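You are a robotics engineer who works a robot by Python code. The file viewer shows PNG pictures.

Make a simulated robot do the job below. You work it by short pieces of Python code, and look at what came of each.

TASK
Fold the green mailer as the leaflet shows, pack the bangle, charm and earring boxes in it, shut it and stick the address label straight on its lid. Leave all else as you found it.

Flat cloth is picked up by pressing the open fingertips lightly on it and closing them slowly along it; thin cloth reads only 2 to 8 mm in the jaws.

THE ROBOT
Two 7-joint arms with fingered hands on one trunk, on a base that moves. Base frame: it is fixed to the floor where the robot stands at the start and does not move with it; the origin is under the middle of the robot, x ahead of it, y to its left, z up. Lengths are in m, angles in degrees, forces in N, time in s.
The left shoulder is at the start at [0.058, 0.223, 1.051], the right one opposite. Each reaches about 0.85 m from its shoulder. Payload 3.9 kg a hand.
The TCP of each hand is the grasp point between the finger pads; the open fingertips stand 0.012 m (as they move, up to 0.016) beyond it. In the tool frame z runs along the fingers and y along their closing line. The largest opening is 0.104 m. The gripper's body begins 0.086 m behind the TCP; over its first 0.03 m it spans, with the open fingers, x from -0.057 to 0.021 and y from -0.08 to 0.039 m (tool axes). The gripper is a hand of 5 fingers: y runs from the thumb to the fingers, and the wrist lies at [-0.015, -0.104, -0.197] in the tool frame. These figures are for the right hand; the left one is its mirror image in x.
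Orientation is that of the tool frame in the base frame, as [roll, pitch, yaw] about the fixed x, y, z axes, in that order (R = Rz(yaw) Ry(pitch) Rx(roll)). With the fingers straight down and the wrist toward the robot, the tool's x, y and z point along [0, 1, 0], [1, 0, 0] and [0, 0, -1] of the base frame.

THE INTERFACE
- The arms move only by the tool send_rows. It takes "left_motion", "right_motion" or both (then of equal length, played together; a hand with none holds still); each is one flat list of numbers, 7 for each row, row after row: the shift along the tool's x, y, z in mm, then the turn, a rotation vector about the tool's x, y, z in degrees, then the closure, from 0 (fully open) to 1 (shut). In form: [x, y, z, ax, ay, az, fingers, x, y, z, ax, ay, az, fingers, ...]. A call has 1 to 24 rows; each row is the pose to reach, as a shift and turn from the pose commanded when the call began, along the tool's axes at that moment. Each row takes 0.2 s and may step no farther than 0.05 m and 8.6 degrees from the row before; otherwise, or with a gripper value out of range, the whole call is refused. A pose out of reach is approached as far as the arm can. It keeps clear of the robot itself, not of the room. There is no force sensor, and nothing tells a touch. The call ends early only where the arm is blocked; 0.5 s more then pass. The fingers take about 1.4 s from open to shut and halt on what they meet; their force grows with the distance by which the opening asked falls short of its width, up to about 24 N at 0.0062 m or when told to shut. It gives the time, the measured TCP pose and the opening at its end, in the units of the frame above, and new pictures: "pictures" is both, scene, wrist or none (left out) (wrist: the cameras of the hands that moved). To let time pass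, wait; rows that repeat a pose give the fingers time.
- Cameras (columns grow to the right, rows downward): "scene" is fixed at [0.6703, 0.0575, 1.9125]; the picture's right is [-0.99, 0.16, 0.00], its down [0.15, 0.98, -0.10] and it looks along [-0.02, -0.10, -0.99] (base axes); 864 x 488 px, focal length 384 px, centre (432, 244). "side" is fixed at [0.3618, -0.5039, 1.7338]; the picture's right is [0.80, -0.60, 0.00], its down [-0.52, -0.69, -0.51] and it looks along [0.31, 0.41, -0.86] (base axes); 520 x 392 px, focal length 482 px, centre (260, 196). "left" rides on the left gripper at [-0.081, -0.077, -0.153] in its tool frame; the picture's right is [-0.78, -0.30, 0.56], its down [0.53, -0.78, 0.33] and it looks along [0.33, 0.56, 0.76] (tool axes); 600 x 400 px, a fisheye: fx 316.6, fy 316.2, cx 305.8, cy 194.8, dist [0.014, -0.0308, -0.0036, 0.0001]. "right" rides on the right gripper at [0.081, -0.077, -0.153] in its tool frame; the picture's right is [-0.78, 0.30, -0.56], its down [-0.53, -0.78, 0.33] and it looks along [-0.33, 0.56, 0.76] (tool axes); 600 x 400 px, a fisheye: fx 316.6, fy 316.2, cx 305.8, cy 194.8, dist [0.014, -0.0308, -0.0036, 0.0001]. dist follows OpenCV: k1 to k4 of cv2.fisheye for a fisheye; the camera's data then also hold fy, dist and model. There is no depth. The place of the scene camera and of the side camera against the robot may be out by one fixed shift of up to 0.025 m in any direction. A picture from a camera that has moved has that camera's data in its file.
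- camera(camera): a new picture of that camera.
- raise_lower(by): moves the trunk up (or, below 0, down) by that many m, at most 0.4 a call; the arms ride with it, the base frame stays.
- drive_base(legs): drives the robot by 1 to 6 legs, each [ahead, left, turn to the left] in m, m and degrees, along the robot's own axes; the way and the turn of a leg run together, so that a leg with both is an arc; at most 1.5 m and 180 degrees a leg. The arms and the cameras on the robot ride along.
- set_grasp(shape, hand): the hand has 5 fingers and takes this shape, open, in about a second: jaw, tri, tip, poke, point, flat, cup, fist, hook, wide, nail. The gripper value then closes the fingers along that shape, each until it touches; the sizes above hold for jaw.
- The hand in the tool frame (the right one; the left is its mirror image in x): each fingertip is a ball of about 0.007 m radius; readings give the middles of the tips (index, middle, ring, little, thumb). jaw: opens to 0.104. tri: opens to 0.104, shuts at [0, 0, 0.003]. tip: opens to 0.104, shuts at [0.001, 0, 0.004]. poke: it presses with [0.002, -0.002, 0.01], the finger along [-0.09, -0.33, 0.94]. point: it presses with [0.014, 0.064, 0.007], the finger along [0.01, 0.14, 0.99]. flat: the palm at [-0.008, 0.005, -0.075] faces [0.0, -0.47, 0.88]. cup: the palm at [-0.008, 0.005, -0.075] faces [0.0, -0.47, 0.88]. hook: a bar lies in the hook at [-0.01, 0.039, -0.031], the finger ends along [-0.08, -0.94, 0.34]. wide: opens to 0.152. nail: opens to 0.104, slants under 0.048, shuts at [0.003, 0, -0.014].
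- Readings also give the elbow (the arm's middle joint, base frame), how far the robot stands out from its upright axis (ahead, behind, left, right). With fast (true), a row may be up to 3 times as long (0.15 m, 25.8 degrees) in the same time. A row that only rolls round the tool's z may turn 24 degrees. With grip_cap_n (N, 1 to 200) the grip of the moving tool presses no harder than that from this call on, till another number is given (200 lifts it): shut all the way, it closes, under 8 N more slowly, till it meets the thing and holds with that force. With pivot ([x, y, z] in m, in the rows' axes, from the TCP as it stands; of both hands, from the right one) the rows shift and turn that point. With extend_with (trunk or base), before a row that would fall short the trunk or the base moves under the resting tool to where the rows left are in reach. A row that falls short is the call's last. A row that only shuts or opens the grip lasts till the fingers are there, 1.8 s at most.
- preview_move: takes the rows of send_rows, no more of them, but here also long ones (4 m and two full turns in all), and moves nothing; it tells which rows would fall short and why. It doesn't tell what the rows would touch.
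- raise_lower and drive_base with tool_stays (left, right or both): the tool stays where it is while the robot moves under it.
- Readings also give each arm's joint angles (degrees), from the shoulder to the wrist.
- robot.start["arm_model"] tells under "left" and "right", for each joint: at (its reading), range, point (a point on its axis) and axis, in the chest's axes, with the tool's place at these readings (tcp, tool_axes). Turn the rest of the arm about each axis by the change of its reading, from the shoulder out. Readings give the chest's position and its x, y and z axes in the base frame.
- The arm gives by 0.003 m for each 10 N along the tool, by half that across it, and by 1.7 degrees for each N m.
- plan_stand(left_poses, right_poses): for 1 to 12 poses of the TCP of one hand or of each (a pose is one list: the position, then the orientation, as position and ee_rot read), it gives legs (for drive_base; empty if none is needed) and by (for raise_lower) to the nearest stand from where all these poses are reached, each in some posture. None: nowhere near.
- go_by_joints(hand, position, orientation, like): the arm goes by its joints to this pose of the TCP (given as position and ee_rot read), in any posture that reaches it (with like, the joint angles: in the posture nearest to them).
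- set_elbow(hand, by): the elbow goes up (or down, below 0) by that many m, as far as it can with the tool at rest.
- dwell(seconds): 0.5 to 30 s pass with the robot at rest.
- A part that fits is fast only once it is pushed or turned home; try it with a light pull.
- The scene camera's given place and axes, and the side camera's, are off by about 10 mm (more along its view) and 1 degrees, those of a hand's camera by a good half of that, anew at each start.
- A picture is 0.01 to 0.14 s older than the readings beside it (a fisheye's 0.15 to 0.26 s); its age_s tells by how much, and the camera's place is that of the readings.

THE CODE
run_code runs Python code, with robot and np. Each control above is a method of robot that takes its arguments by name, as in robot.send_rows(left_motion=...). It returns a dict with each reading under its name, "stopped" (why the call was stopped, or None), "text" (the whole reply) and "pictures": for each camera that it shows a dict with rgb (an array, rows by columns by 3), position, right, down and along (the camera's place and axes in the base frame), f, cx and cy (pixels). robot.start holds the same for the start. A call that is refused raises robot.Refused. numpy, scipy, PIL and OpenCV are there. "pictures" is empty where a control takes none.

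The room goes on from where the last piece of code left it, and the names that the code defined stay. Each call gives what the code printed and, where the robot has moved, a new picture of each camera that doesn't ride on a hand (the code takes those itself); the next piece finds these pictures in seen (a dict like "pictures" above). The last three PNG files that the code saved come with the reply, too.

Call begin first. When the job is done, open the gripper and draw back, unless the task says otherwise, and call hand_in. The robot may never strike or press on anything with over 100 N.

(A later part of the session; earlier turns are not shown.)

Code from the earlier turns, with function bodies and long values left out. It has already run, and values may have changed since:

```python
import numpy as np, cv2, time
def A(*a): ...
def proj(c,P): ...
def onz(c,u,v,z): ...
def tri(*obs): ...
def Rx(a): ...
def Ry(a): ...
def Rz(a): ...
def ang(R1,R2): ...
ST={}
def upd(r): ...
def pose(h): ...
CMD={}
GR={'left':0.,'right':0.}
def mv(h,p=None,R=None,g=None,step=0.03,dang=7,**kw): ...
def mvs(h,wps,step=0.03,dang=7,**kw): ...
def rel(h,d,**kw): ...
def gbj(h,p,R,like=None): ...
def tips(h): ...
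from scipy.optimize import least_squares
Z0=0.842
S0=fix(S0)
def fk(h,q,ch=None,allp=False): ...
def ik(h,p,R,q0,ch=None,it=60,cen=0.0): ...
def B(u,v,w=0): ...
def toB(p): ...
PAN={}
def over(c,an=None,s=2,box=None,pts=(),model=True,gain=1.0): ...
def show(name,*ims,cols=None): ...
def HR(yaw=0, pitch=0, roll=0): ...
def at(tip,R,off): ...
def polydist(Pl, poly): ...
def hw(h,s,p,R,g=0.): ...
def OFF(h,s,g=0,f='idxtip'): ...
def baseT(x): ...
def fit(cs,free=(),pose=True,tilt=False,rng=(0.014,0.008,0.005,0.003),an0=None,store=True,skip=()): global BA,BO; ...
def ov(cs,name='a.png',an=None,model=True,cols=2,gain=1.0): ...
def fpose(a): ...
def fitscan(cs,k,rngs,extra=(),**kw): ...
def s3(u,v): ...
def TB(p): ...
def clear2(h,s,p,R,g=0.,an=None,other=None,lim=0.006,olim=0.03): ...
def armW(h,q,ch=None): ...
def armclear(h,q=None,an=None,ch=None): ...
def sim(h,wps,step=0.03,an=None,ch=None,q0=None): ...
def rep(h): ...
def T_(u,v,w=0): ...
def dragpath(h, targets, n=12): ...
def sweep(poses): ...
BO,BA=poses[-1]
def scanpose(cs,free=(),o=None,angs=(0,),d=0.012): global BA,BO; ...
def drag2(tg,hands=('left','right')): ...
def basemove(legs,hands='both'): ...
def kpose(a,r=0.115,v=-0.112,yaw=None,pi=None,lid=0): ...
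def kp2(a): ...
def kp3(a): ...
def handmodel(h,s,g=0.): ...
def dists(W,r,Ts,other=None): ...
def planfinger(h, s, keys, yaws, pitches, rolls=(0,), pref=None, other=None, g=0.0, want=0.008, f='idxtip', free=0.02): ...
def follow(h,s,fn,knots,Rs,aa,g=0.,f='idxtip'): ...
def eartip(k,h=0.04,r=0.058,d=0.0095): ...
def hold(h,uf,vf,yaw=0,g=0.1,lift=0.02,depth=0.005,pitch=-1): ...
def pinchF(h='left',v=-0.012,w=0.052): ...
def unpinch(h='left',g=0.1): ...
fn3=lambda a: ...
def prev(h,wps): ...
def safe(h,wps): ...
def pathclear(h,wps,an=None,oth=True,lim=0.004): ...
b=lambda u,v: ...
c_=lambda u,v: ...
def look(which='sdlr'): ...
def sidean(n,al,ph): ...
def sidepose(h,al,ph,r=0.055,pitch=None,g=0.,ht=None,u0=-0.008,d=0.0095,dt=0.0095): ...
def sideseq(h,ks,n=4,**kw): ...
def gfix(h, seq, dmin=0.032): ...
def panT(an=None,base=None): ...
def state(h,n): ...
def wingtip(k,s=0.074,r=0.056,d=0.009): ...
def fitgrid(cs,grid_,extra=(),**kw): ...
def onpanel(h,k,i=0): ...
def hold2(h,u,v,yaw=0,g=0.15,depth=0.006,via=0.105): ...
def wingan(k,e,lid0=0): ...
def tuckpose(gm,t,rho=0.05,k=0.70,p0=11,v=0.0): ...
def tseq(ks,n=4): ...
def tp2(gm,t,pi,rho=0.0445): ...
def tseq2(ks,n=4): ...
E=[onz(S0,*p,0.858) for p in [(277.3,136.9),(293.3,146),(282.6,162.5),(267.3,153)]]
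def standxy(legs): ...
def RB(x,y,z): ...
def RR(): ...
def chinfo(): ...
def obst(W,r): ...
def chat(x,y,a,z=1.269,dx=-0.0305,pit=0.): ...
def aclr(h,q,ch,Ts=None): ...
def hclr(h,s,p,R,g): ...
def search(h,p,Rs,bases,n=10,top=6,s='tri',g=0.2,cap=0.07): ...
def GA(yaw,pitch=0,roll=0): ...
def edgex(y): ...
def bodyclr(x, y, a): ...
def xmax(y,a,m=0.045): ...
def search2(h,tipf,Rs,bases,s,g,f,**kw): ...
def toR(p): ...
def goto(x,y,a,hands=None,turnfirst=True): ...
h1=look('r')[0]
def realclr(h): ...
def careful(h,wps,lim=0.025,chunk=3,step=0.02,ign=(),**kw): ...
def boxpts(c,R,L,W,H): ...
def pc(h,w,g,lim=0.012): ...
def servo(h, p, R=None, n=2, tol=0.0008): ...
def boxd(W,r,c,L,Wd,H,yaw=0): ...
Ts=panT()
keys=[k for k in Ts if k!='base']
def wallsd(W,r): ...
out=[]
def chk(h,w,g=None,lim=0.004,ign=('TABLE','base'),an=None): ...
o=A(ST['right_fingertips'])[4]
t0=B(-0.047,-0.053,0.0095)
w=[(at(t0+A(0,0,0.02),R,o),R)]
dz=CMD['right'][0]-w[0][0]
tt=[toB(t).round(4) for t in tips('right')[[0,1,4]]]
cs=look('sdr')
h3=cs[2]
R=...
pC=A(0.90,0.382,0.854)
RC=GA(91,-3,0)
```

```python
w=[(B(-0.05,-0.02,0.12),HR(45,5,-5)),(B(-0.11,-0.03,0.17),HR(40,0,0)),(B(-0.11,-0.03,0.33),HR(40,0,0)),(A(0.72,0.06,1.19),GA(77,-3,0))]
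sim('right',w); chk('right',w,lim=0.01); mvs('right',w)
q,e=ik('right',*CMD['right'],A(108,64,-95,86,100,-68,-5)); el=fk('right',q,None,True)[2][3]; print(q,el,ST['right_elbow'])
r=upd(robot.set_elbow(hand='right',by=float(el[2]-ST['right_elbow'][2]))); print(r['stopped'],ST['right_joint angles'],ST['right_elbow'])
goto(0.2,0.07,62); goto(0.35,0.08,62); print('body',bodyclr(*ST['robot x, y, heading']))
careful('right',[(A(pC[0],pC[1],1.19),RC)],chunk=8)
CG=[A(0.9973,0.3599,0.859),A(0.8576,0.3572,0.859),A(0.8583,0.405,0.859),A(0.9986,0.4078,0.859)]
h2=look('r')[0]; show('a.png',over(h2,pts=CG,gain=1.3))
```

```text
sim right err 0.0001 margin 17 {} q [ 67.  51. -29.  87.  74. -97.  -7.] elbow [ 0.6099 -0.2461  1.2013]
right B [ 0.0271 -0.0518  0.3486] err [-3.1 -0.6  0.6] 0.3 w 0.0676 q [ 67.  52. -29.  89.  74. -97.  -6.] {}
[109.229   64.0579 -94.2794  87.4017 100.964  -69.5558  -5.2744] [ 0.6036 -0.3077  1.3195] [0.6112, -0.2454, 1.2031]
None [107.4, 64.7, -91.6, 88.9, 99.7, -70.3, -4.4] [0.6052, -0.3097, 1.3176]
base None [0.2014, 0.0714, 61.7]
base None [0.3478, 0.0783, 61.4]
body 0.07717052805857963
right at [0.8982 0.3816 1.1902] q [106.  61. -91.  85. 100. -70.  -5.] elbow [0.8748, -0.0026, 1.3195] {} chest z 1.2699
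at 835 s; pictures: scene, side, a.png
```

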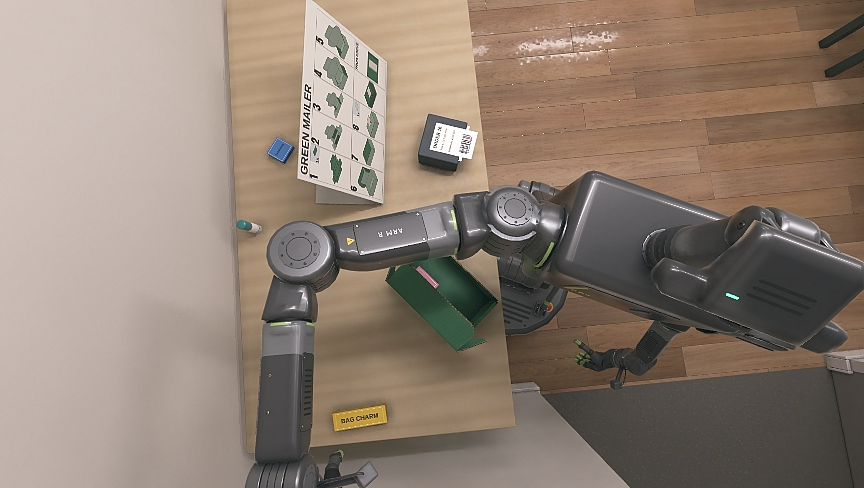

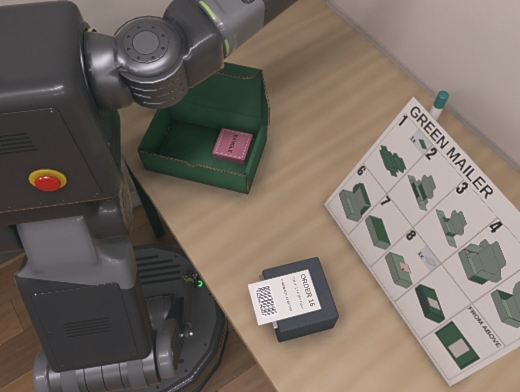

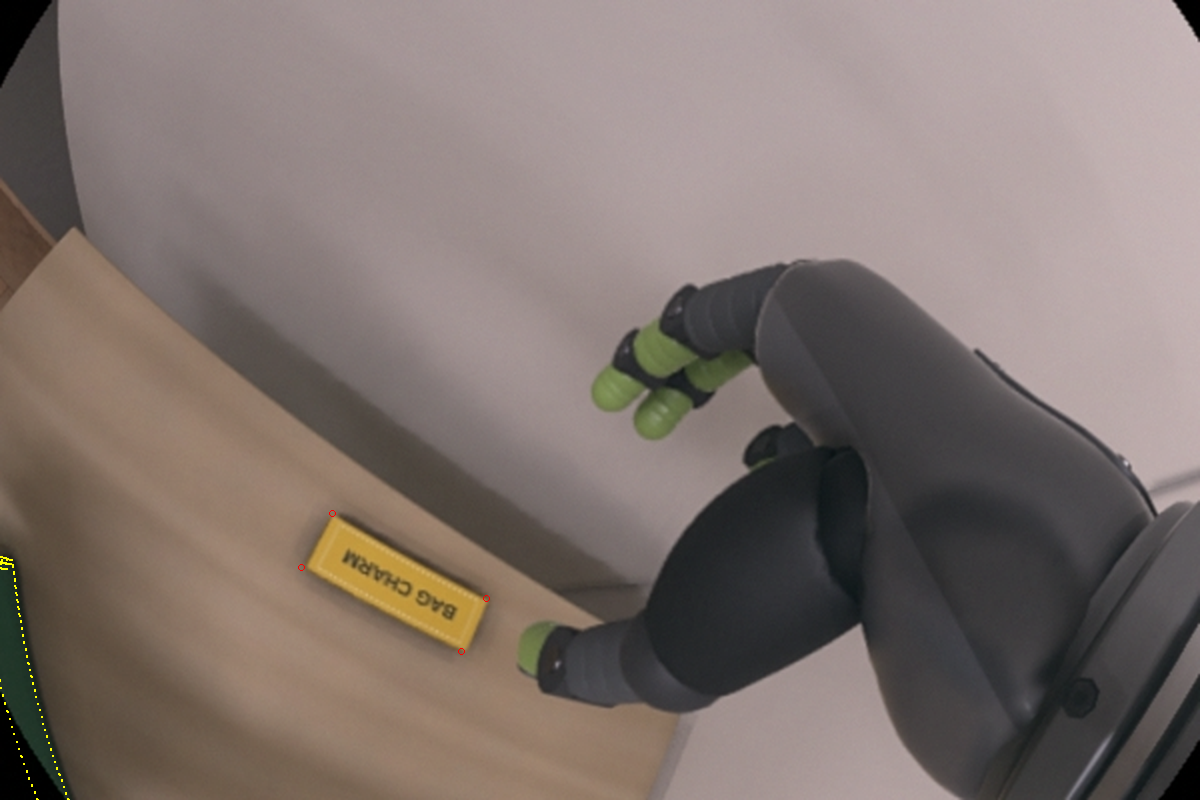

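```python
mv('right',g=0.25,quiet=True)
ok=careful('right',[(A(pC[0],pC[1],1.05),RC)],chunk=7) and careful('right',[(A(pC[0],pC[1],0.94),RC)])
h3=look('r')[0]; show('a.png',over(h3,pts=CG,gain=1.3,s=3,box=(50,100,450,400)))
```

```text
right at [0.901  0.3808 1.0467] q [ 92.  64. -97.  89.  94. -51.  -5.] elbow [0.879, -0.0134, 1.2734] {} chest z 1.2698
right at [0.8977 0.3813 0.9392] q [ 80.  61. -99.  84.  91. -38.  -7.] elbow [0.8747, 0.002, 1.2357] {'BOX': 85} chest z 1.2698
at 842 s; pictures: scene, side, a.png
```

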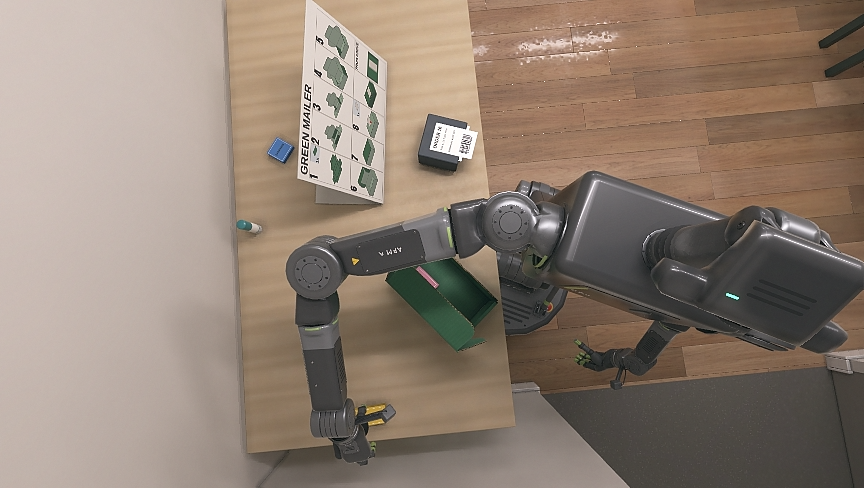

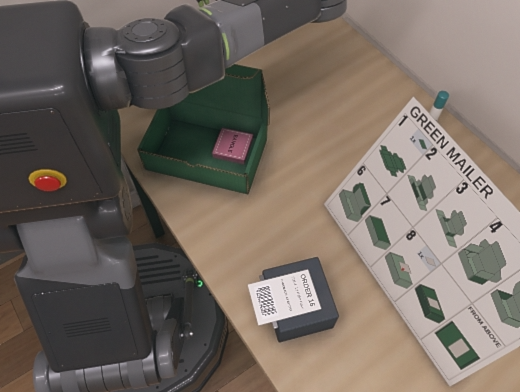

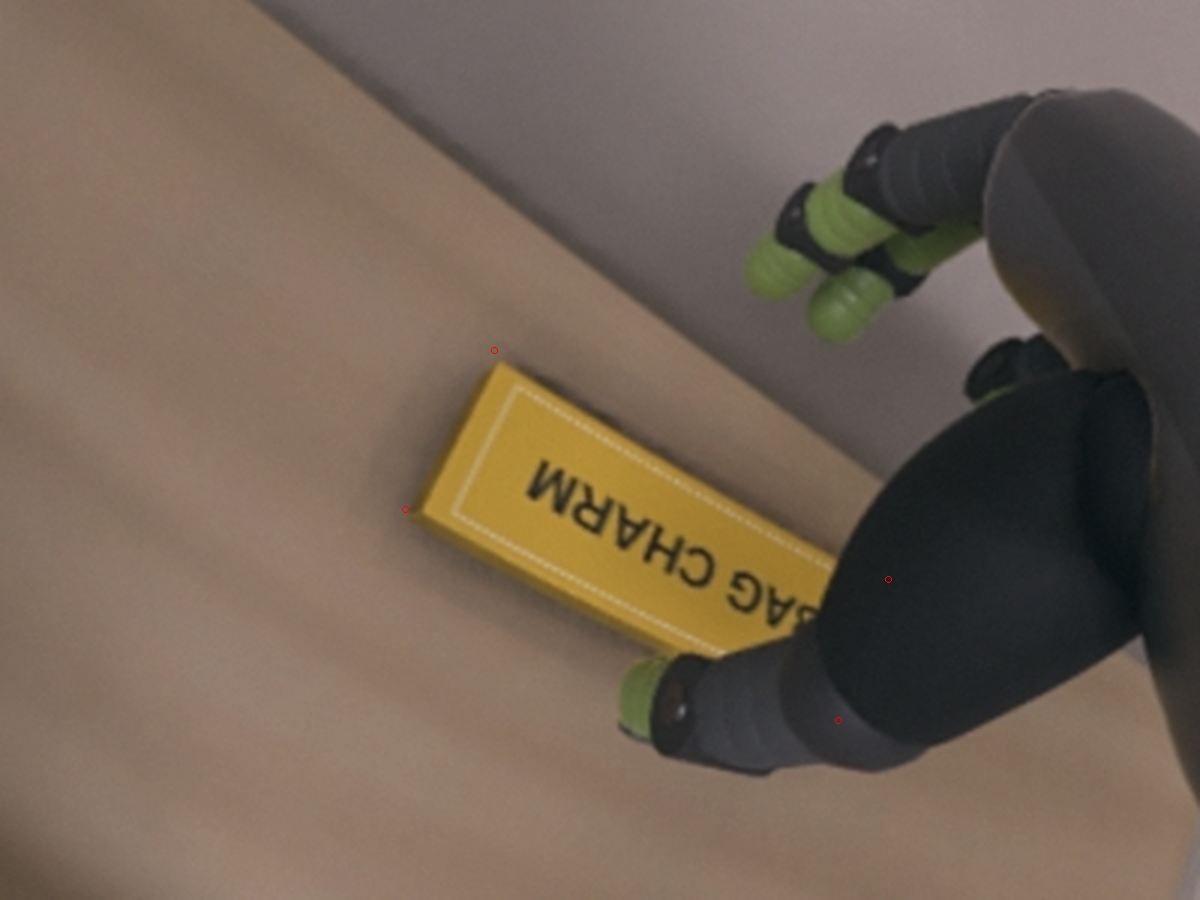

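```python
f3=lambda u,v:((u+.5)/3-.5+50,(v+.5)/3-.5+100); f2=lambda u,v:((u+.5)/2-.5,(v+.5)/2-.5)
for z in(0.858,0.861):
    a=[onz(h3,*f3(*p),z) for p in[(503,361),(423,513),(835,554),(690,652)]]; b=[onz(h2,*f2(*p),z) for p in[(333,516),(307,566),(464,650),(486,600)]]
    print(np.array(a),np.array(b))
print('bottom corner',onz(h3,*f3(409,521),0.840))
a=[onz(h3,*f3(*p),0.858) for p in[(503,361),(423,513),(835,554),(690,652)]]
yc=(a[0][1]+a[1][1])/2; angC=np.degrees(np.arctan2(*(a[2]-a[0])[1::-1])); print(yc,angC)
pC=A(a[0][0]+0.069-0.028,yc+0.04*np.tan(np.radians(angC)),0.854); RC=GA(90+angC,-3,0); print(pC)
careful('right',[(pC+A(0,0,0.025),RC)]); servo('right',pC+A(0,0,0.025)); dz=CMD['right'][0]-pC-A(0,0,0.025)
mv('right',pC+dz,step=0.01); print(tips('right')[[0,1,4]])
mv('right',g=0.85,grip_cap_n=14); print(tips('right')[[0,1,4]]); pgC,RgC=pose('right'); print(pgC)
mv('right',pC+dz+A(0,0,0.03),step=0.01)
h4=look('r')[0]; cC=A(a[0][0]+0.069,pgC[1]+0.028*np.tan(np.radians(angC)),0.84)
show('a.png',over(h4,model=False,gain=1.3,pts=boxpts(cC+pose('right')[0]-pgC,Rz(angC),0.138,0.045,0.018))); print(ST['right_width'])
```

```text
[[0.8617 0.4042 0.858 ]
 [0.8619 0.3588 0.858 ]
 [0.977  0.4066 0.858 ]
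 [0.9432 0.3599 0.858 ]] [[0.8599 0.4041 0.858 ]
 [0.8605 0.3607 0.858 ]
 [0.9989 0.3615 0.858 ]
 [0.9988 0.4066 0.858 ]]
[[0.8612 0.4031 0.861 ]
 [0.8614 0.3583 0.861 ]
 [0.975  0.4054 0.861 ]
 [0.9416 0.3593 0.861 ]] [[0.8596 0.4035 0.861 ]
 [0.8603 0.3604 0.861 ]
 [0.9978 0.3612 0.861 ]
 [0.9977 0.406  0.861 ]]
bottom corner [0.8626 0.3584 0.84  ]
0.38152626549945035 1.157907579112991
[0.9027 0.3823 0.854 ]
right at [0.9045 0.3831 0.8764] q [  74.   57. -101.   77.   95.  -31.  -14.] elbow [0.8689, 0.0212, 1.2072] {'BOX': 66} chest z 1.2682
right B [0.3671 0.0954 0.0139] err [-0.1 -1.9  0.4] 0.1 w 0.0772 q [  72.   56. -101.   76.   94.  -29.  -14.] {}
[[0.8931 0.4258 0.8493]
 [0.9097 0.4261 0.8497]
 [0.9025 0.3342 0.8559]]
right B [0.3671 0.0949 0.0141] err [ 0.2 -2.3  0.6] 0.1 w 0.0387 q [  72.   56. -101.   76.   94.  -29.  -14.] {}
[[0.8935 0.4055 0.8518]
 [0.9109 0.4069 0.8507]
 [0.9032 0.3509 0.8547]]
[0.902  0.3801 0.8561]
right B [0.3647 0.095  0.0434] err [-1.8 -3.6 -0.1] 0.1 w 0.0383 q [  76.   58. -102.   80.   93.  -31.  -11.] {}
0.0383
at 852 s; pictures: scene, side, a.png
```

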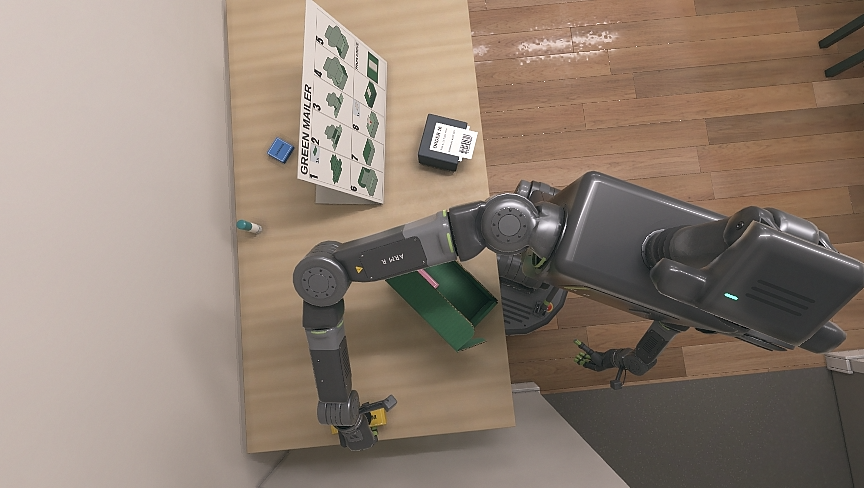

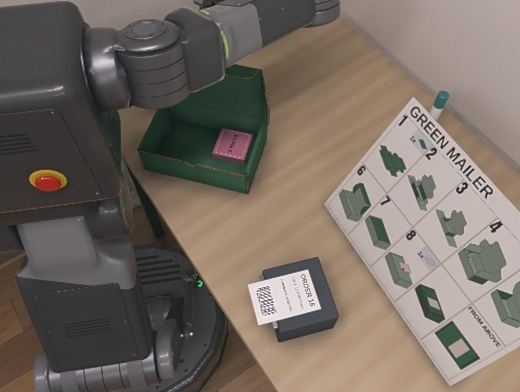

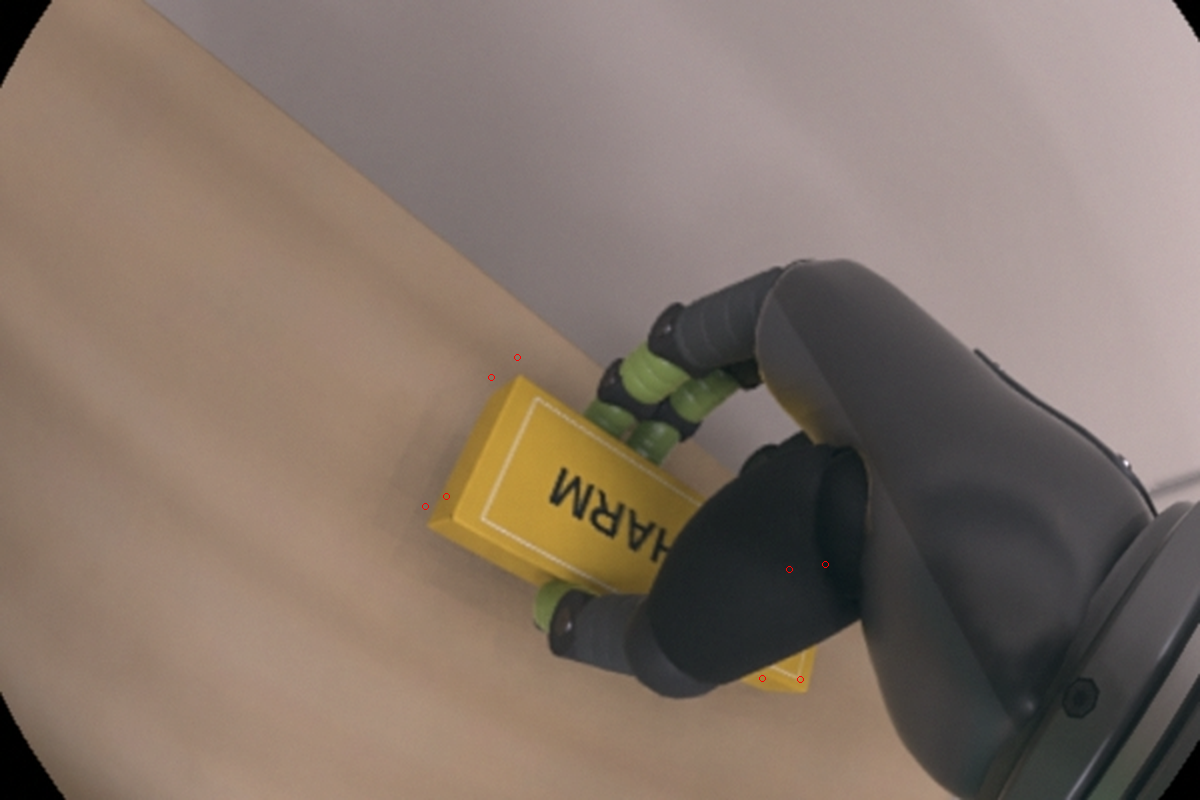

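```python
def fitin(c,obs,L,W,H,c0,yaw0,freeH=True):
    # obs: (a,b,top,u,v) corner signs; returns pose in the base frame
    def P(x,a,b,t): return c0+x[:3]+Rz(yaw0+x[3])@Rx(x[4])@Ry(x[5])@A(a*L/2,b*W/2,t*(H+x[6]))
    def res(x): return np.r_[np.concatenate([proj(c,P(x,a,b,t))-A(u,v) for a,b,t,u,v in obs]),x[4:6]*0.15,x[6]*(100 if freeH else 1e4),x[2]*300]
    s=least_squares(res,np.zeros(7),x_scale=[1e-3]*3+[1]*3+[1e-3]); print('shift',s.x[:3],'yaw/tilt',s.x[3:6].round(1),'H',round(H+s.x[6],4),'res',np.abs(s.fun[:2*len(obs)]).max().round(2))
    return c0+s.x[:3],Rz(yaw0+s.x[3])@Rx(s.x[4])@Ry(s.x[5])
p_,R_=pose('right')
cc,Rc=fitin(h4,[(-1,1,1,*f2(520,375)),(-1,-1,1,*f2(450,517)),(1,-1,1,*f2(808,692)),(-1,-1,0,*f2(428,526))],0.138,0.045,0.018,cC+p_-pgC,angC)
INH=(R_.T@(cc-p_),R_.T@Rc); print(INH[0])
careful('right',[(A(pC[0],pC[1],1.19),RC)],chunk=8)
goto(0.2,0.05,62,turnfirst=False); goto(0.13,-0.08,50,turnfirst=False); rep('right')
```

```text
shift [ 0.0035 -0.0038 -0.0002] yaw/tilt [ 0.2  0.  -1. ] H 0.0193 res 0.09
[-0.0321 -0.0031  0.0165]
right at [0.8999 0.3819 1.1894] q [106.  61. -90.  85. 100. -70.  -6.] elbow [0.875, -0.0026, 1.3165] {} chest z 1.2693
base None [0.2008, 0.0538, 61.7]
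base None [0.1303, -0.0844, 50.3]
right B [ 0.0659 -0.0231  0.3477] err [0. 0. 0.] 0.0 w 0.037 q [106.  61. -90.  84. 100. -70.  -6.] {}
at 863 s; pictures: scene, side
```

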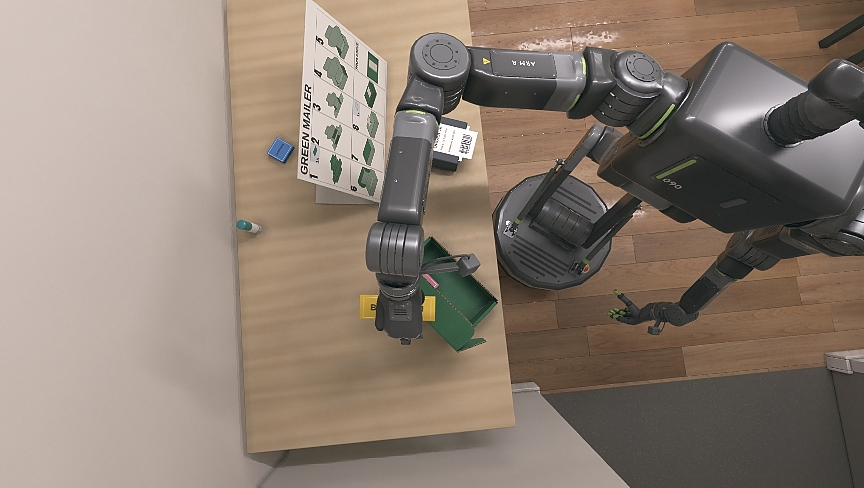

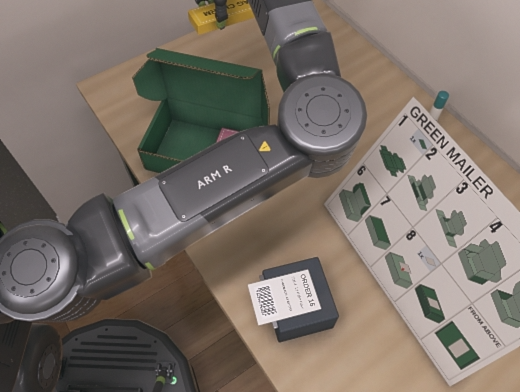

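```python
RCp=HR(0,-3,0)
w=[(B(-0.07,-0.01,0.33),HR(25,-3,0)),(B(-0.08,0.0,0.22),HR(8,-3,0)),(B(-0.05,0.002,0.13),RCp),(B(-0.026,0.004,0.11),RCp)]
sim('right',w); chk('right',w,0.6,lim=0.01); mvs('right',w,step=0.025)
cs=look('sdr'); fit(cs,[]); h4=cs[2]; p_,R_=pose('right')
show('a.png',over(h4,gain=1.5,pts=boxpts(p_+R_@INH[0],R_@INH[1],0.138,0.045,0.0193)+boxpts(B(0.036,-0.056,0),Rz(BA),0.073,0.073,0.015))); print(ST['right_width'],ST['right_fingertips'])
```

```text
sim right err 0.0 margin 13 {} q [  86.   64. -108.  116.   43.  -63.   83.] elbow [ 0.6302 -0.2763  1.2542]
right B [-0.0271  0.0041  0.1076] err [-1.  -0.6 -2.4] 0.3 w 0.037 q [  85.   64. -107.  117.   42.  -63.   83.] {}
fit [0.6636 0.0845] 36.94  {} inl 890 / 1006
0.037 [[0.0083, 0.0249, 0.0045], [-0.009, 0.0256, 0.0045], [-0.025, -0.0039, -0.0662], [-0.0373, -0.0059, -0.0716], [0.0001, -0.0297, 0.0035]]
at 870 s; pictures: scene, side, a.png
```

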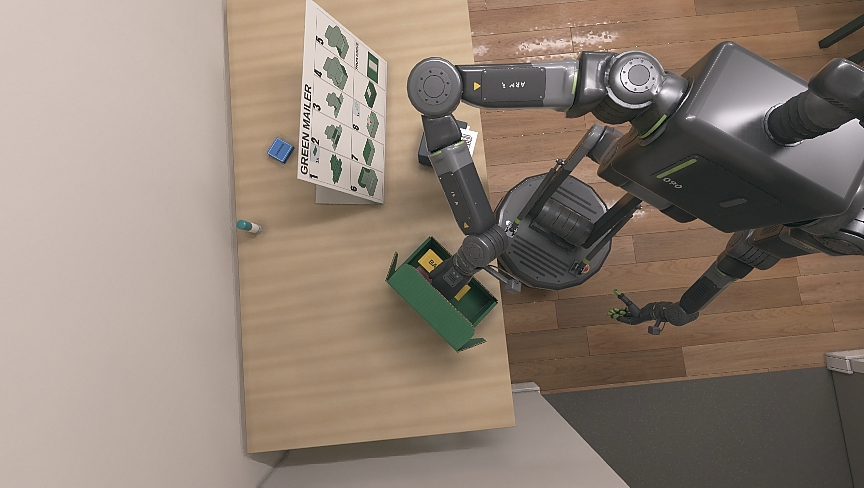

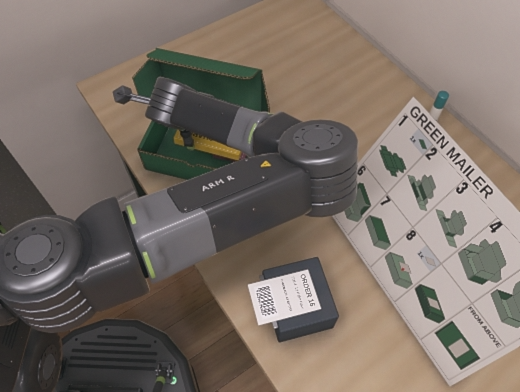

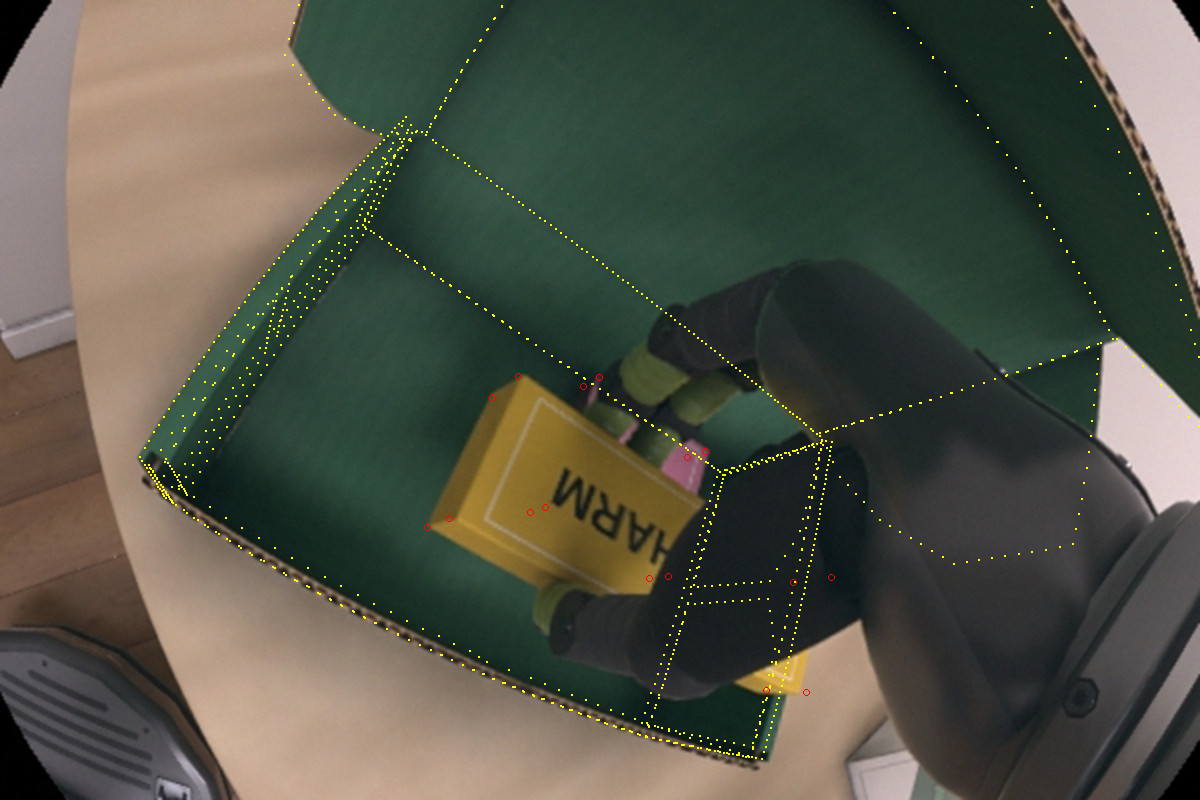

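```python
Rn=Rz(BA+90)@INH[1].T
if (Rn[:,1]@Rz(BA)[:,0])<0: Rn=Rz(BA-90)@INH[1].T
print('att diff',ang(Rn,RCp))
tp=lambda w_:B(-0.028,-0.029,w_)-Rn@INH[0]
print(toB(tp(0)))
chk('right',[(tp(0.05),Rn),(tp(0.0),Rn)],0.55,lim=0.002)
mv('right',tp(0.055),Rn,step=0.015,quiet=True); servo('right',tp(0.055)); dz=CMD['right'][0]-tp(0.055)
mv('right',tp(0.022)+dz,step=0.012,quiet=True); servo('right',tp(0.022)); dz=CMD['right'][0]-tp(0.022)
mv('right',tp(0.006)+dz,step=0.008,quiet=True); e=pose('right')[0]-tp(0.006); print(e)
if e[2]<0.003:
    servo('right',tp(0.004),n=1); rel('right',(0,0,-0.004)); print(pose('right')[0]-tp(0))
h4=look('r')[0]; p_,R_=pose('right')
show('a.png',over(h4,gain=1.6,pts=boxpts(p_+R_@INH[0],R_@INH[1],0.138,0.045,0.0193)+boxpts(B(0.036,-0.056,0),Rz(BA),0.073,0.073,0.015)))
```

```text
att diff 1.0318802826917481
[-0.024   0.0028  0.0169]
[ 0.0018 -0.      0.0006]
right B [-0.0222  0.0033  0.0163] err [-0.  -0.2 -0.8] 0.2 w 0.0379 q [  75.   58. -111.  107.   30.  -54.   91.] {}
[ 0.0011  0.0015 -0.0006]
at 881 s; pictures: scene, side, a.png
```

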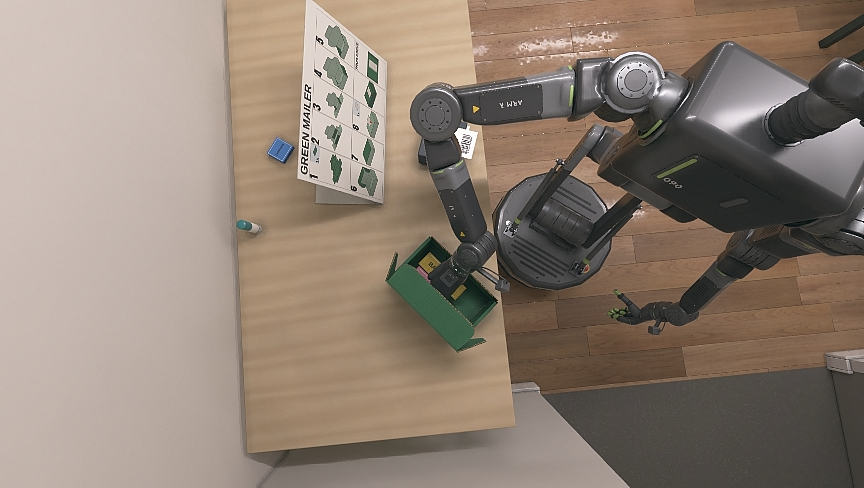

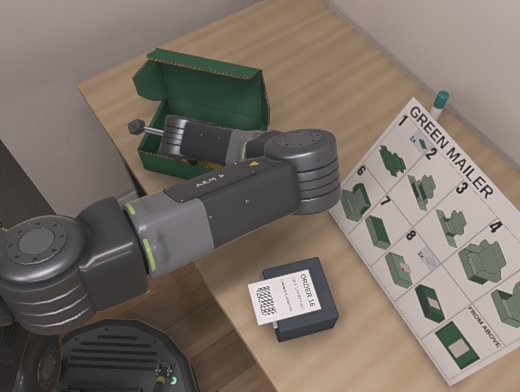

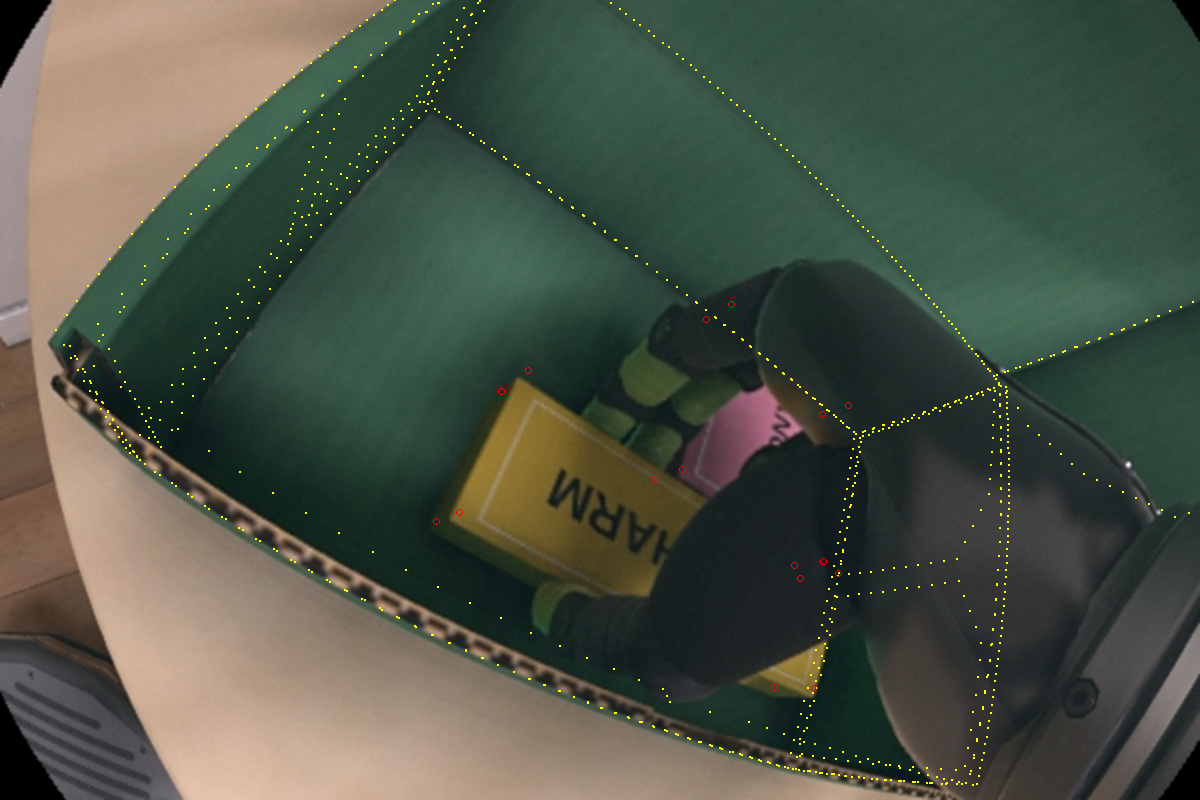

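```python
mv('right',g=0.49,quiet=True); upd(robot.dwell(seconds=0.5)); print(ST['right_width'])
p_=CMD['right'][0]
mvs('right',[(p_+A(0,0,0.03),None),(B(-0.02,0.005,0.11),HR(0,0,0))],step=0.012)
cs=look('sdr'); fit(cs,[]); h4=cs[2]
show('a.png',over(h4,gain=1.6,pts=boxpts(B(-0.028,-0.029,0),Rz(BA+90),0.138,0.045,0.0193)+boxpts(B(0.036,-0.056,0),Rz(BA),0.073,0.073,0.015)))
```

```text
0.0529
right B [-0.0204  0.0064  0.1116] err [-1.2  0.9  1.6] 0.1 w 0.0529 q [  86.   64. -108.  117.   39.  -63.   85.] {}
fit [0.6632 0.0852] 37.12  {} inl 874 / 960
at 888 s; pictures: scene, side, a.png
```

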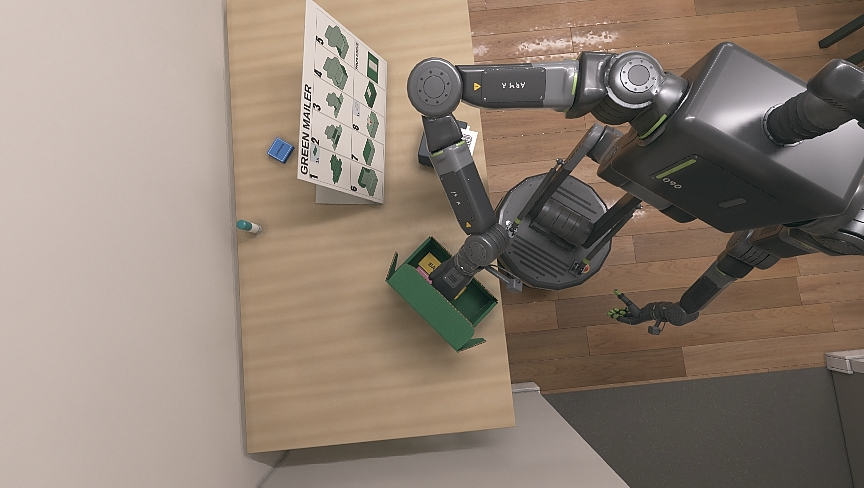

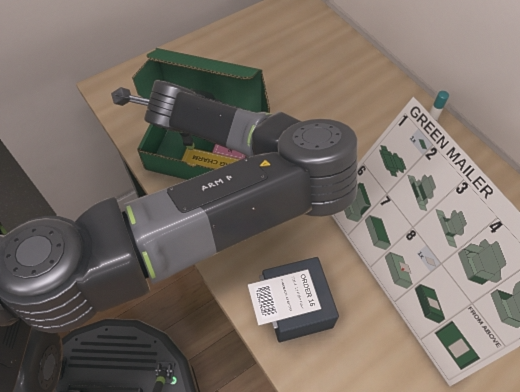

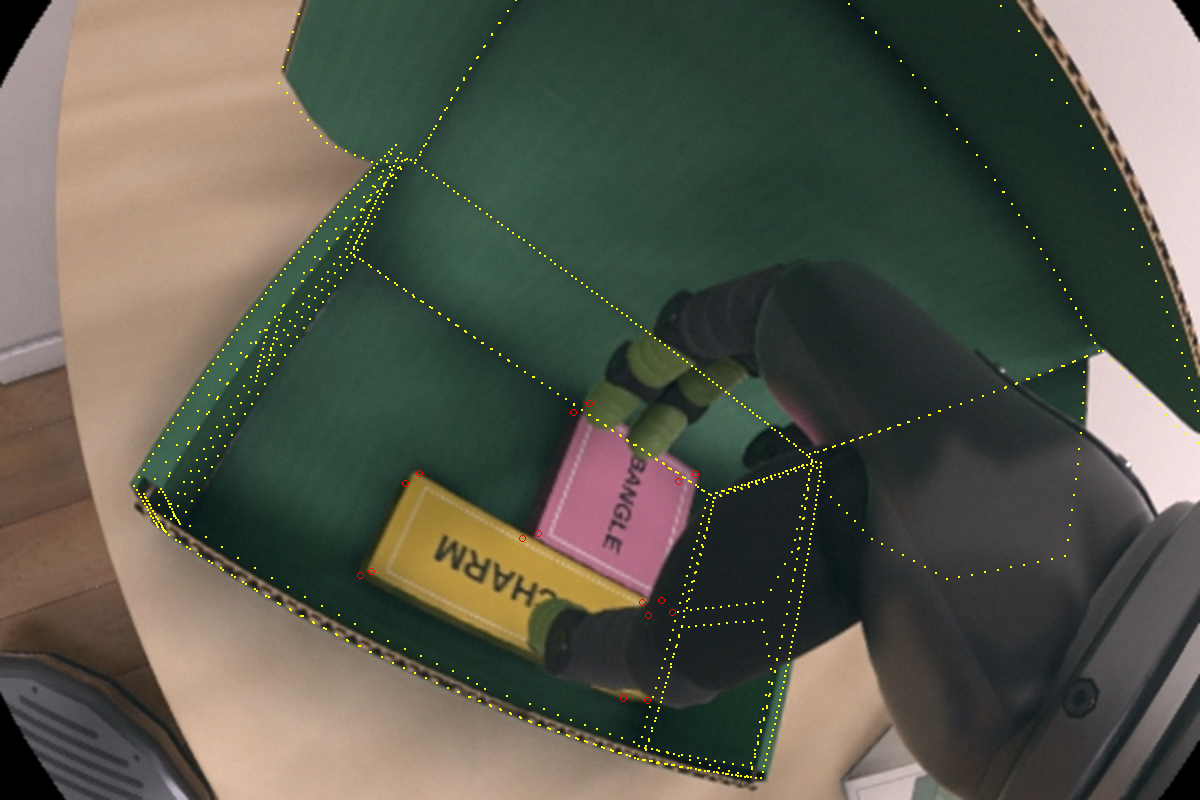

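```python
c1_=dict(S0); c2_=dict(S0); c1_['position']=A(S0['position'])+A(0.355-0.2197,0.0928-0.0716,0)
print('led',tri((c1_,857,261),(c2_,724,302)))
Eh=[tri((S0,*a),(h1,*f2(*b))) for a,b in zip([(277.3,136.9),(293.3,146),(282.6,162.5),(267.3,153)],[(603,589),(581,543),(613,520),(634,563)])]
print(Eh)
show('a.png',over(h1,model=False,s=10,box=(275,250,330,305),gain=1.4,pts=E),over(S0,model=False,s=10,box=(255,125,310,180)))
pE=A(1.055,-0.372,0.855)
bs=[(round(float(xmax(y,a,0.05)),3),y,a) for y in(-0.45,-0.38,-0.3,-0.22) for a in(55,70,85)]
o=search('right',pE,[((50.5,pi,ro),GA(50.5,pi,ro)) for ro in(20,28,35) for pi in(-8,-4)],bs,top=14,n=14,g=0.25)
```

```text
led (array([0.4048, 0.1213, 1.533 ]), [0.0008, 0.0008])
[(array([ 1.0552, -0.4258,  0.8103]), [0.0201, 0.0201]), (array([ 1.0749, -0.422 ,  0.7448]), [0.0206, 0.0206]), (array([ 1.0412, -0.3039,  0.9319]), [0.0146, 0.0146]), (array([ 1.0397, -0.3284,  0.949 ]), [0.0155, 0.0155])]
right (50.5, -8, 20) (0.326, -0.45, 85) 0.57 [  7.  95. -91.  58.  44.  44.  95.] 52 LEAFB 41 46
right (50.5, -4, 20) (0.326, -0.45, 85) 0.56 [  9.  95. -95.  61.  54.  44.  87.] 52 LEAFB 38 50
right (50.5, -8, 20) (0.33, -0.38, 85) 0.57 [  24.   94. -121.   56.   56.   53.   86.] 26 LEAFB 37 46
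right (50.5, -8, 20) (0.342, -0.38, 70) 0.56 [-29.  91. -31.  60.   6.  38. 113.] 37 LEAFB 35 46
right (50.5, -8, 20) (0.346, -0.3, 70) 0.57 [-13.  94. -64.  57.  29.  47.  95.] 53 LEAFB 35 46
right (50.5, -4, 20) (0.33, -0.38, 85) 0.57 [  16.   94. -116.   59.   65.   55.   80.] 31 LEAFB 32 50
right (50.5, -4, 20) (0.342, -0.38, 70) 0.56 [  9.  92. -71.  62.  16.  36. 104.] 55 LEAFB 32 50
right (50.5, -4, 20) (0.346, -0.3, 70) 0.57 [ 20.  94. -96.  59.  34.  46.  90.] 51 LEAFB 30 50
right (50.5, -8, 28) (0.326, -0.45, 85) 0.59 [-15.  89. -72.  46.  45.  57. 101.] 44 LEAFB 27 38
right (50.5, -4, 20) (0.338, -0.45, 70) 0.56 [  50.   87. -100.   62.   -5.   31.  122.] 47 LEAFB 27 50
right (50.5, -4, 28) (0.326, -0.45, 85) 0.59 [  6.  90. -97.  50.  55.  56.  94.] 48 LEAFB 27 42
right (50.5, -8, 20) (0.35, -0.22, 70) 0.59 [-29.  91. -65.  48.  45.  60.  86.] 37 LEAFB 25 46
right (50.5, -4, 28) (0.342, -0.38, 70) 0.58 [  49.   87. -115.   52.   22.   49.  105.] 32 LEAFB 24 42
right (50.5, -8, 20) (0.338, -0.45, 70) 0.57 [ 15.  85. -57.  58. -24.  36. 136.] 36 LEAFB 22 46
at 888 s; pictures: a.png
```

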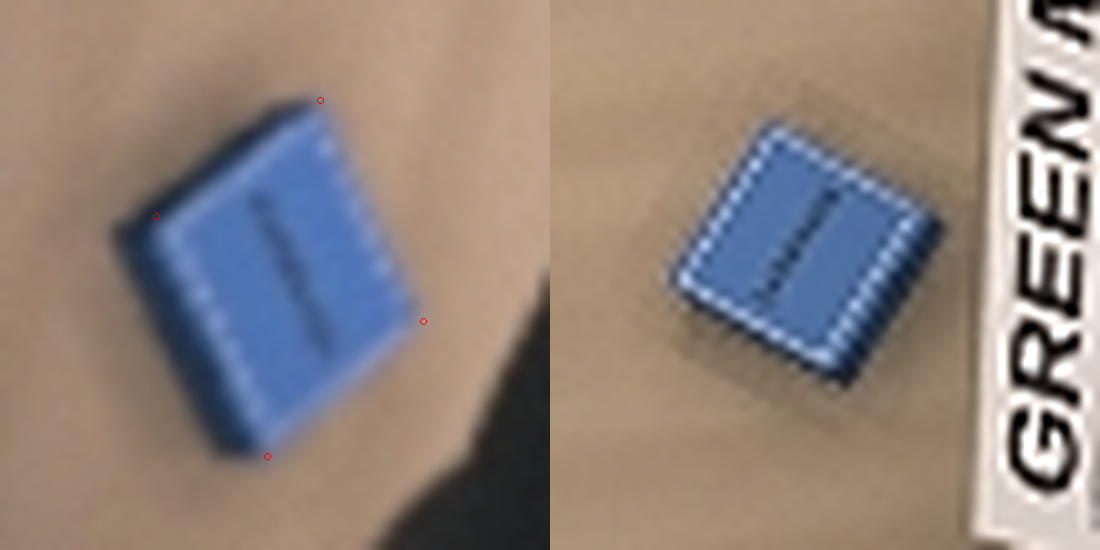

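```python
pE=A(1.054,-0.371,0.856)
for st,ro,pi in[((0.33,-0.45,82),18,-7),((0.33,-0.50,82),18,-7),((0.33,-0.45,82),14,-7),((0.325,-0.55,85),18,-7)]:
  ch=chat(*st); RE=GA(50.5,pi,ro); print(st,ro,round(bodyclr(*st),3),{k:round(v*1000) for k,v in hclr('right','tri',pE,RE,0.25).items() if v<0.1})
  for q0 in[A(7,95,-91,58,44,44,95),A(7,95,-91,58,-136,-44,-85)]:
    q=q0
    for z in(0.856,0.9,0.95,1.0,1.1,1.2):
        for zz in np.linspace(z-0.05,z,4) if z>0.9 else [z]: q,e=ik('right',A(pE[0],pE[1],zz),RE,q,ch)
        if z in(0.856,0.95,1.1,1.2): print('  ',z,q.round(0),round(e,4),fk('right',q,ch,True)[2][3].round(2),{k:round(v*1000) for k,v in aclr('right',q,ch).items() if v<0.12})
```

```text
(0.33, -0.45, 82) 18 0.048 {'LEAF': 77, 'LEAFB': 51, 'BACKW': 51}
   0.856 [  9.  96. -85.  63.  35.  36.  97.] 0.0 [ 0.88 -0.52  1.28] {'LEAF': 45, 'LEAFB': 44, 'BACKW': 73}
   0.95 [  8. 110. -82.  74.  31.  38. 104.] 0.0 [ 0.86 -0.53  1.36] {'LEAF': 102, 'LEAFB': 102, 'BACKW': 73}
   1.1 [  3. 129. -78.  78.  29.  49. 115.] 0.0 [ 0.81 -0.52  1.46] {'BACKW': 73}
   1.2 [  1. 138. -78.  74.  28.  61. 122.] 0.0 [ 0.78 -0.51  1.5 ] {'BACKW': 73}
   0.856 [   9.   96.  -85.   63. -145.  -36.  -83.] 0.0 [ 0.88 -0.52  1.28] {'LEAF': 45, 'LEAFB': 44, 'BACKW': 73}
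   0.95 [   8.  110.  -82.   74. -149.  -38.  -76.] 0.0 [ 0.86 -0.53  1.36] {'LEAF': 102, 'LEAFB': 102, 'BACKW': 73}
   1.1 [   3.  129.  -78.   78. -151.  -49.  -65.] 0.0 [ 0.81 -0.52  1.46] {'BACKW': 73}
   1.2 [   1.  138.  -78.   74. -152.  -61.  -58.] 0.0 [ 0.78 -0.51  1.5 ] {'BACKW': 73}
(0.33, -0.5, 82) 18 0.045 {'LEAF': 77, 'LEAFB': 51, 'BACKW': 51}
   0.856 [ 10.  94. -75.  62.  19.  31. 111.] 0.0001 [ 0.88 -0.56  1.27] {'LEAF': 44, 'LEAFB': 43, 'BACKW': 73}
   0.95 [  9. 108. -73.  73.  16.  32. 117.] 0.0 [ 0.86 -0.57  1.35] {'LEAF': 102, 'LEAFB': 101, 'BACKW': 73}
   1.1 [  5. 127. -69.  78.  16.  44. 127.] 0.0 [ 0.82 -0.57  1.45] {'BACKW': 73}
   1.2 [  4. 136. -67.  73.  16.  55. 134.] 0.0 [ 0.79 -0.56  1.49] {'BACKW': 73}
   0.856 [  10.   94.  -75.   62. -161.  -31.  -69.] 0.0001 [ 0.88 -0.56  1.27] {'LEAF': 44, 'LEAFB': 43, 'BACKW': 73}
   0.95 [   9.  108.  -73.   73. -164.  -32.  -63.] 0.0 [ 0.86 -0.57  1.35] {'LEAF': 102, 'LEAFB': 101, 'BACKW': 73}
   1.1 [   5.  127.  -69.   78. -164.  -44.  -53.] 0.0 [ 0.82 -0.57  1.45] {'BACKW': 73}
   1.2 [   4.  136.  -67.   73. -164.  -55.  -46.] 0.0 [ 0.79 -0.56  1.49] {'BACKW': 73}
(0.33, -0.45, 82) 14 0.048 {'LEAF': 69, 'LEAFB': 39, 'BACKW': 55}
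   0.856 [  9.  98. -84.  67.  35.  30.  95.] 0.0001 [ 0.87 -0.52  1.29] {'LEAF': 45, 'LEAFB': 44, 'BACKW': 84}
   0.95 [  7. 112. -80.  77.  31.  32. 102.] 0.0 [ 0.86 -0.53  1.37] {'LEAF': 100, 'LEAFB': 99, 'BACKW': 84}
   1.1 [  2. 131. -77.  82.  29.  45. 113.] 0.0 [ 0.81 -0.51  1.47] {'BACKW': 84}
   1.2 [ -0. 140. -77.  77.  28.  57. 121.] 0.0 [ 0.77 -0.5   1.51] {'BACKW': 84}
   0.856 [  10.   98.  -84.   67. -145.  -30.  -85.] 0.0001 [ 0.87 -0.52  1.29] {'LEAF': 45, 'LEAFB': 44, 'BACKW': 84}
   0.95 [   7.  112.  -80.   77. -149.  -32.  -78.] 0.0 [ 0.86 -0.53  1.37] {'LEAF': 100, 'LEAFB': 99, 'BACKW': 84}
   1.1 [   2.  131.  -77.   82. -151.  -44.  -67.] 0.0 [ 0.81 -0.51  1.47] {'BACKW': 84}
   1.2 [  -0.  140.  -77.   77. -152.  -57.  -59.] 0.0 [ 0.77 -0.5   1.51] {'BACKW': 84}
(0.325, -0.55, 85) 18 0.046 {'LEAF': 77, 'LEAFB': 51, 'BACKW': 51}
   0.856 [ 10.  92. -72.  59.  13.  30. 118.] 0.0001 [ 0.87 -0.58  1.26] {'LEAF': 41, 'LEAFB': 40, 'BACKW': 73}
   0.95 [  9. 106. -70.  70.  11.  31. 125.] 0.0 [ 0.87 -0.59  1.34] {'LEAF': 100, 'LEAFB': 100, 'BACKW': 73}
   1.1 [  6. 125. -66.  75.  10.  42. 135.] 0.0 [ 0.83 -0.6   1.44] {'BACKW': 73}
   1.2 [  4. 133. -63.  71.  10.  54. 141.] 0.0 [ 0.8  -0.59  1.48] {'BACKW': 73}
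   0.856 [ -10.   92.  -54.   59. -164.  -30.  -64.] 0.0002 [ 0.87 -0.58  1.27] {'LEAF': 41, 'LEAFB': 41, 'BACKW': 73}
   0.95 [  -9.  109.  -62.   70. -152.  -33.  -66.] 0.0 [ 0.86 -0.57  1.35] {'LEAF': 102, 'LEAFB': 102, 'BACKW': 73}
   1.1 [  -7.  128.  -67.   75. -150.  -45.  -58.] 0.0 [ 0.82 -0.56  1.45] {'BACKW': 73}
   1.2 [  -7.  137.  -69.   71. -150.  -57.  -50.] 0.0 [ 0.79 -0.55  1.49] {'BACKW': 73}
at 888 s; pictures: none, as the robot has not moved
```

```python
w=[(B(-0.09,0.0,0.17),HR(10,0,0)),(B(-0.10,-0.01,0.34),HR(25,0,0))]
sim('right',w); chk('right',w,lim=0.01); mvs('right',w)
goto(-0.15,-0.25,55,turnfirst=False)
STE=(0.33,-0.45,82); RE=GA(50.5,-6,16); ch=chat(*STE)
qH,e=ik('right',A(pE[0],pE[1],1.2),RE,A(1,138,-78,74,-152,-61,-58),ch); print(qH,e)
p,R=fk('right',qH)[:2]; print(p); gbj('right',p,R,like=qH); mv('right',g=0.25,quiet=True)
goto(-0.05,-0.45,82); goto(0.22,-0.45,82); rep('right')
h1=look('r')[0]; show('a.png',over(h1,model=False,pts=E,gain=1.3))
```

```text
sim right err 0.0 margin 9 {} q [115.  80. -92. 130.  84. -75.  40.] elbow [ 0.596  -0.3717  1.299 ]
right B [-0.1011 -0.0106  0.341 ] err [-0.5 -1.1  1. ] 0.3 w 0.0529 q [111.  80. -88. 130.  84. -76.  40.] {}
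base None [-0.1593, -0.2532, 55.1]
[   1.3623  139.5891  -77.583    76.2566 -151.6492  -57.6232  -59.3016] 1.4113623825462597e-05
[ 0.5262 -0.5097  1.2019]
right B [-0.4674 -0.3908  0.3605] err [0.2 1.2 0.6] 0.2 w 0.0529 q [   1.  140.  -78.   77. -150.  -58.  -60.] {}
base None [-0.058, -0.4532, 81.9]
base None [0.2159, -0.4459, 82.1]
right B [-0.0499 -0.5246  0.3604] err [0. 0. 0.] 0.0 w 0.0777 q [   1.  140.  -78.   77. -150.  -58.  -60.] {}
at 911 s; pictures: scene, side, a.png
```

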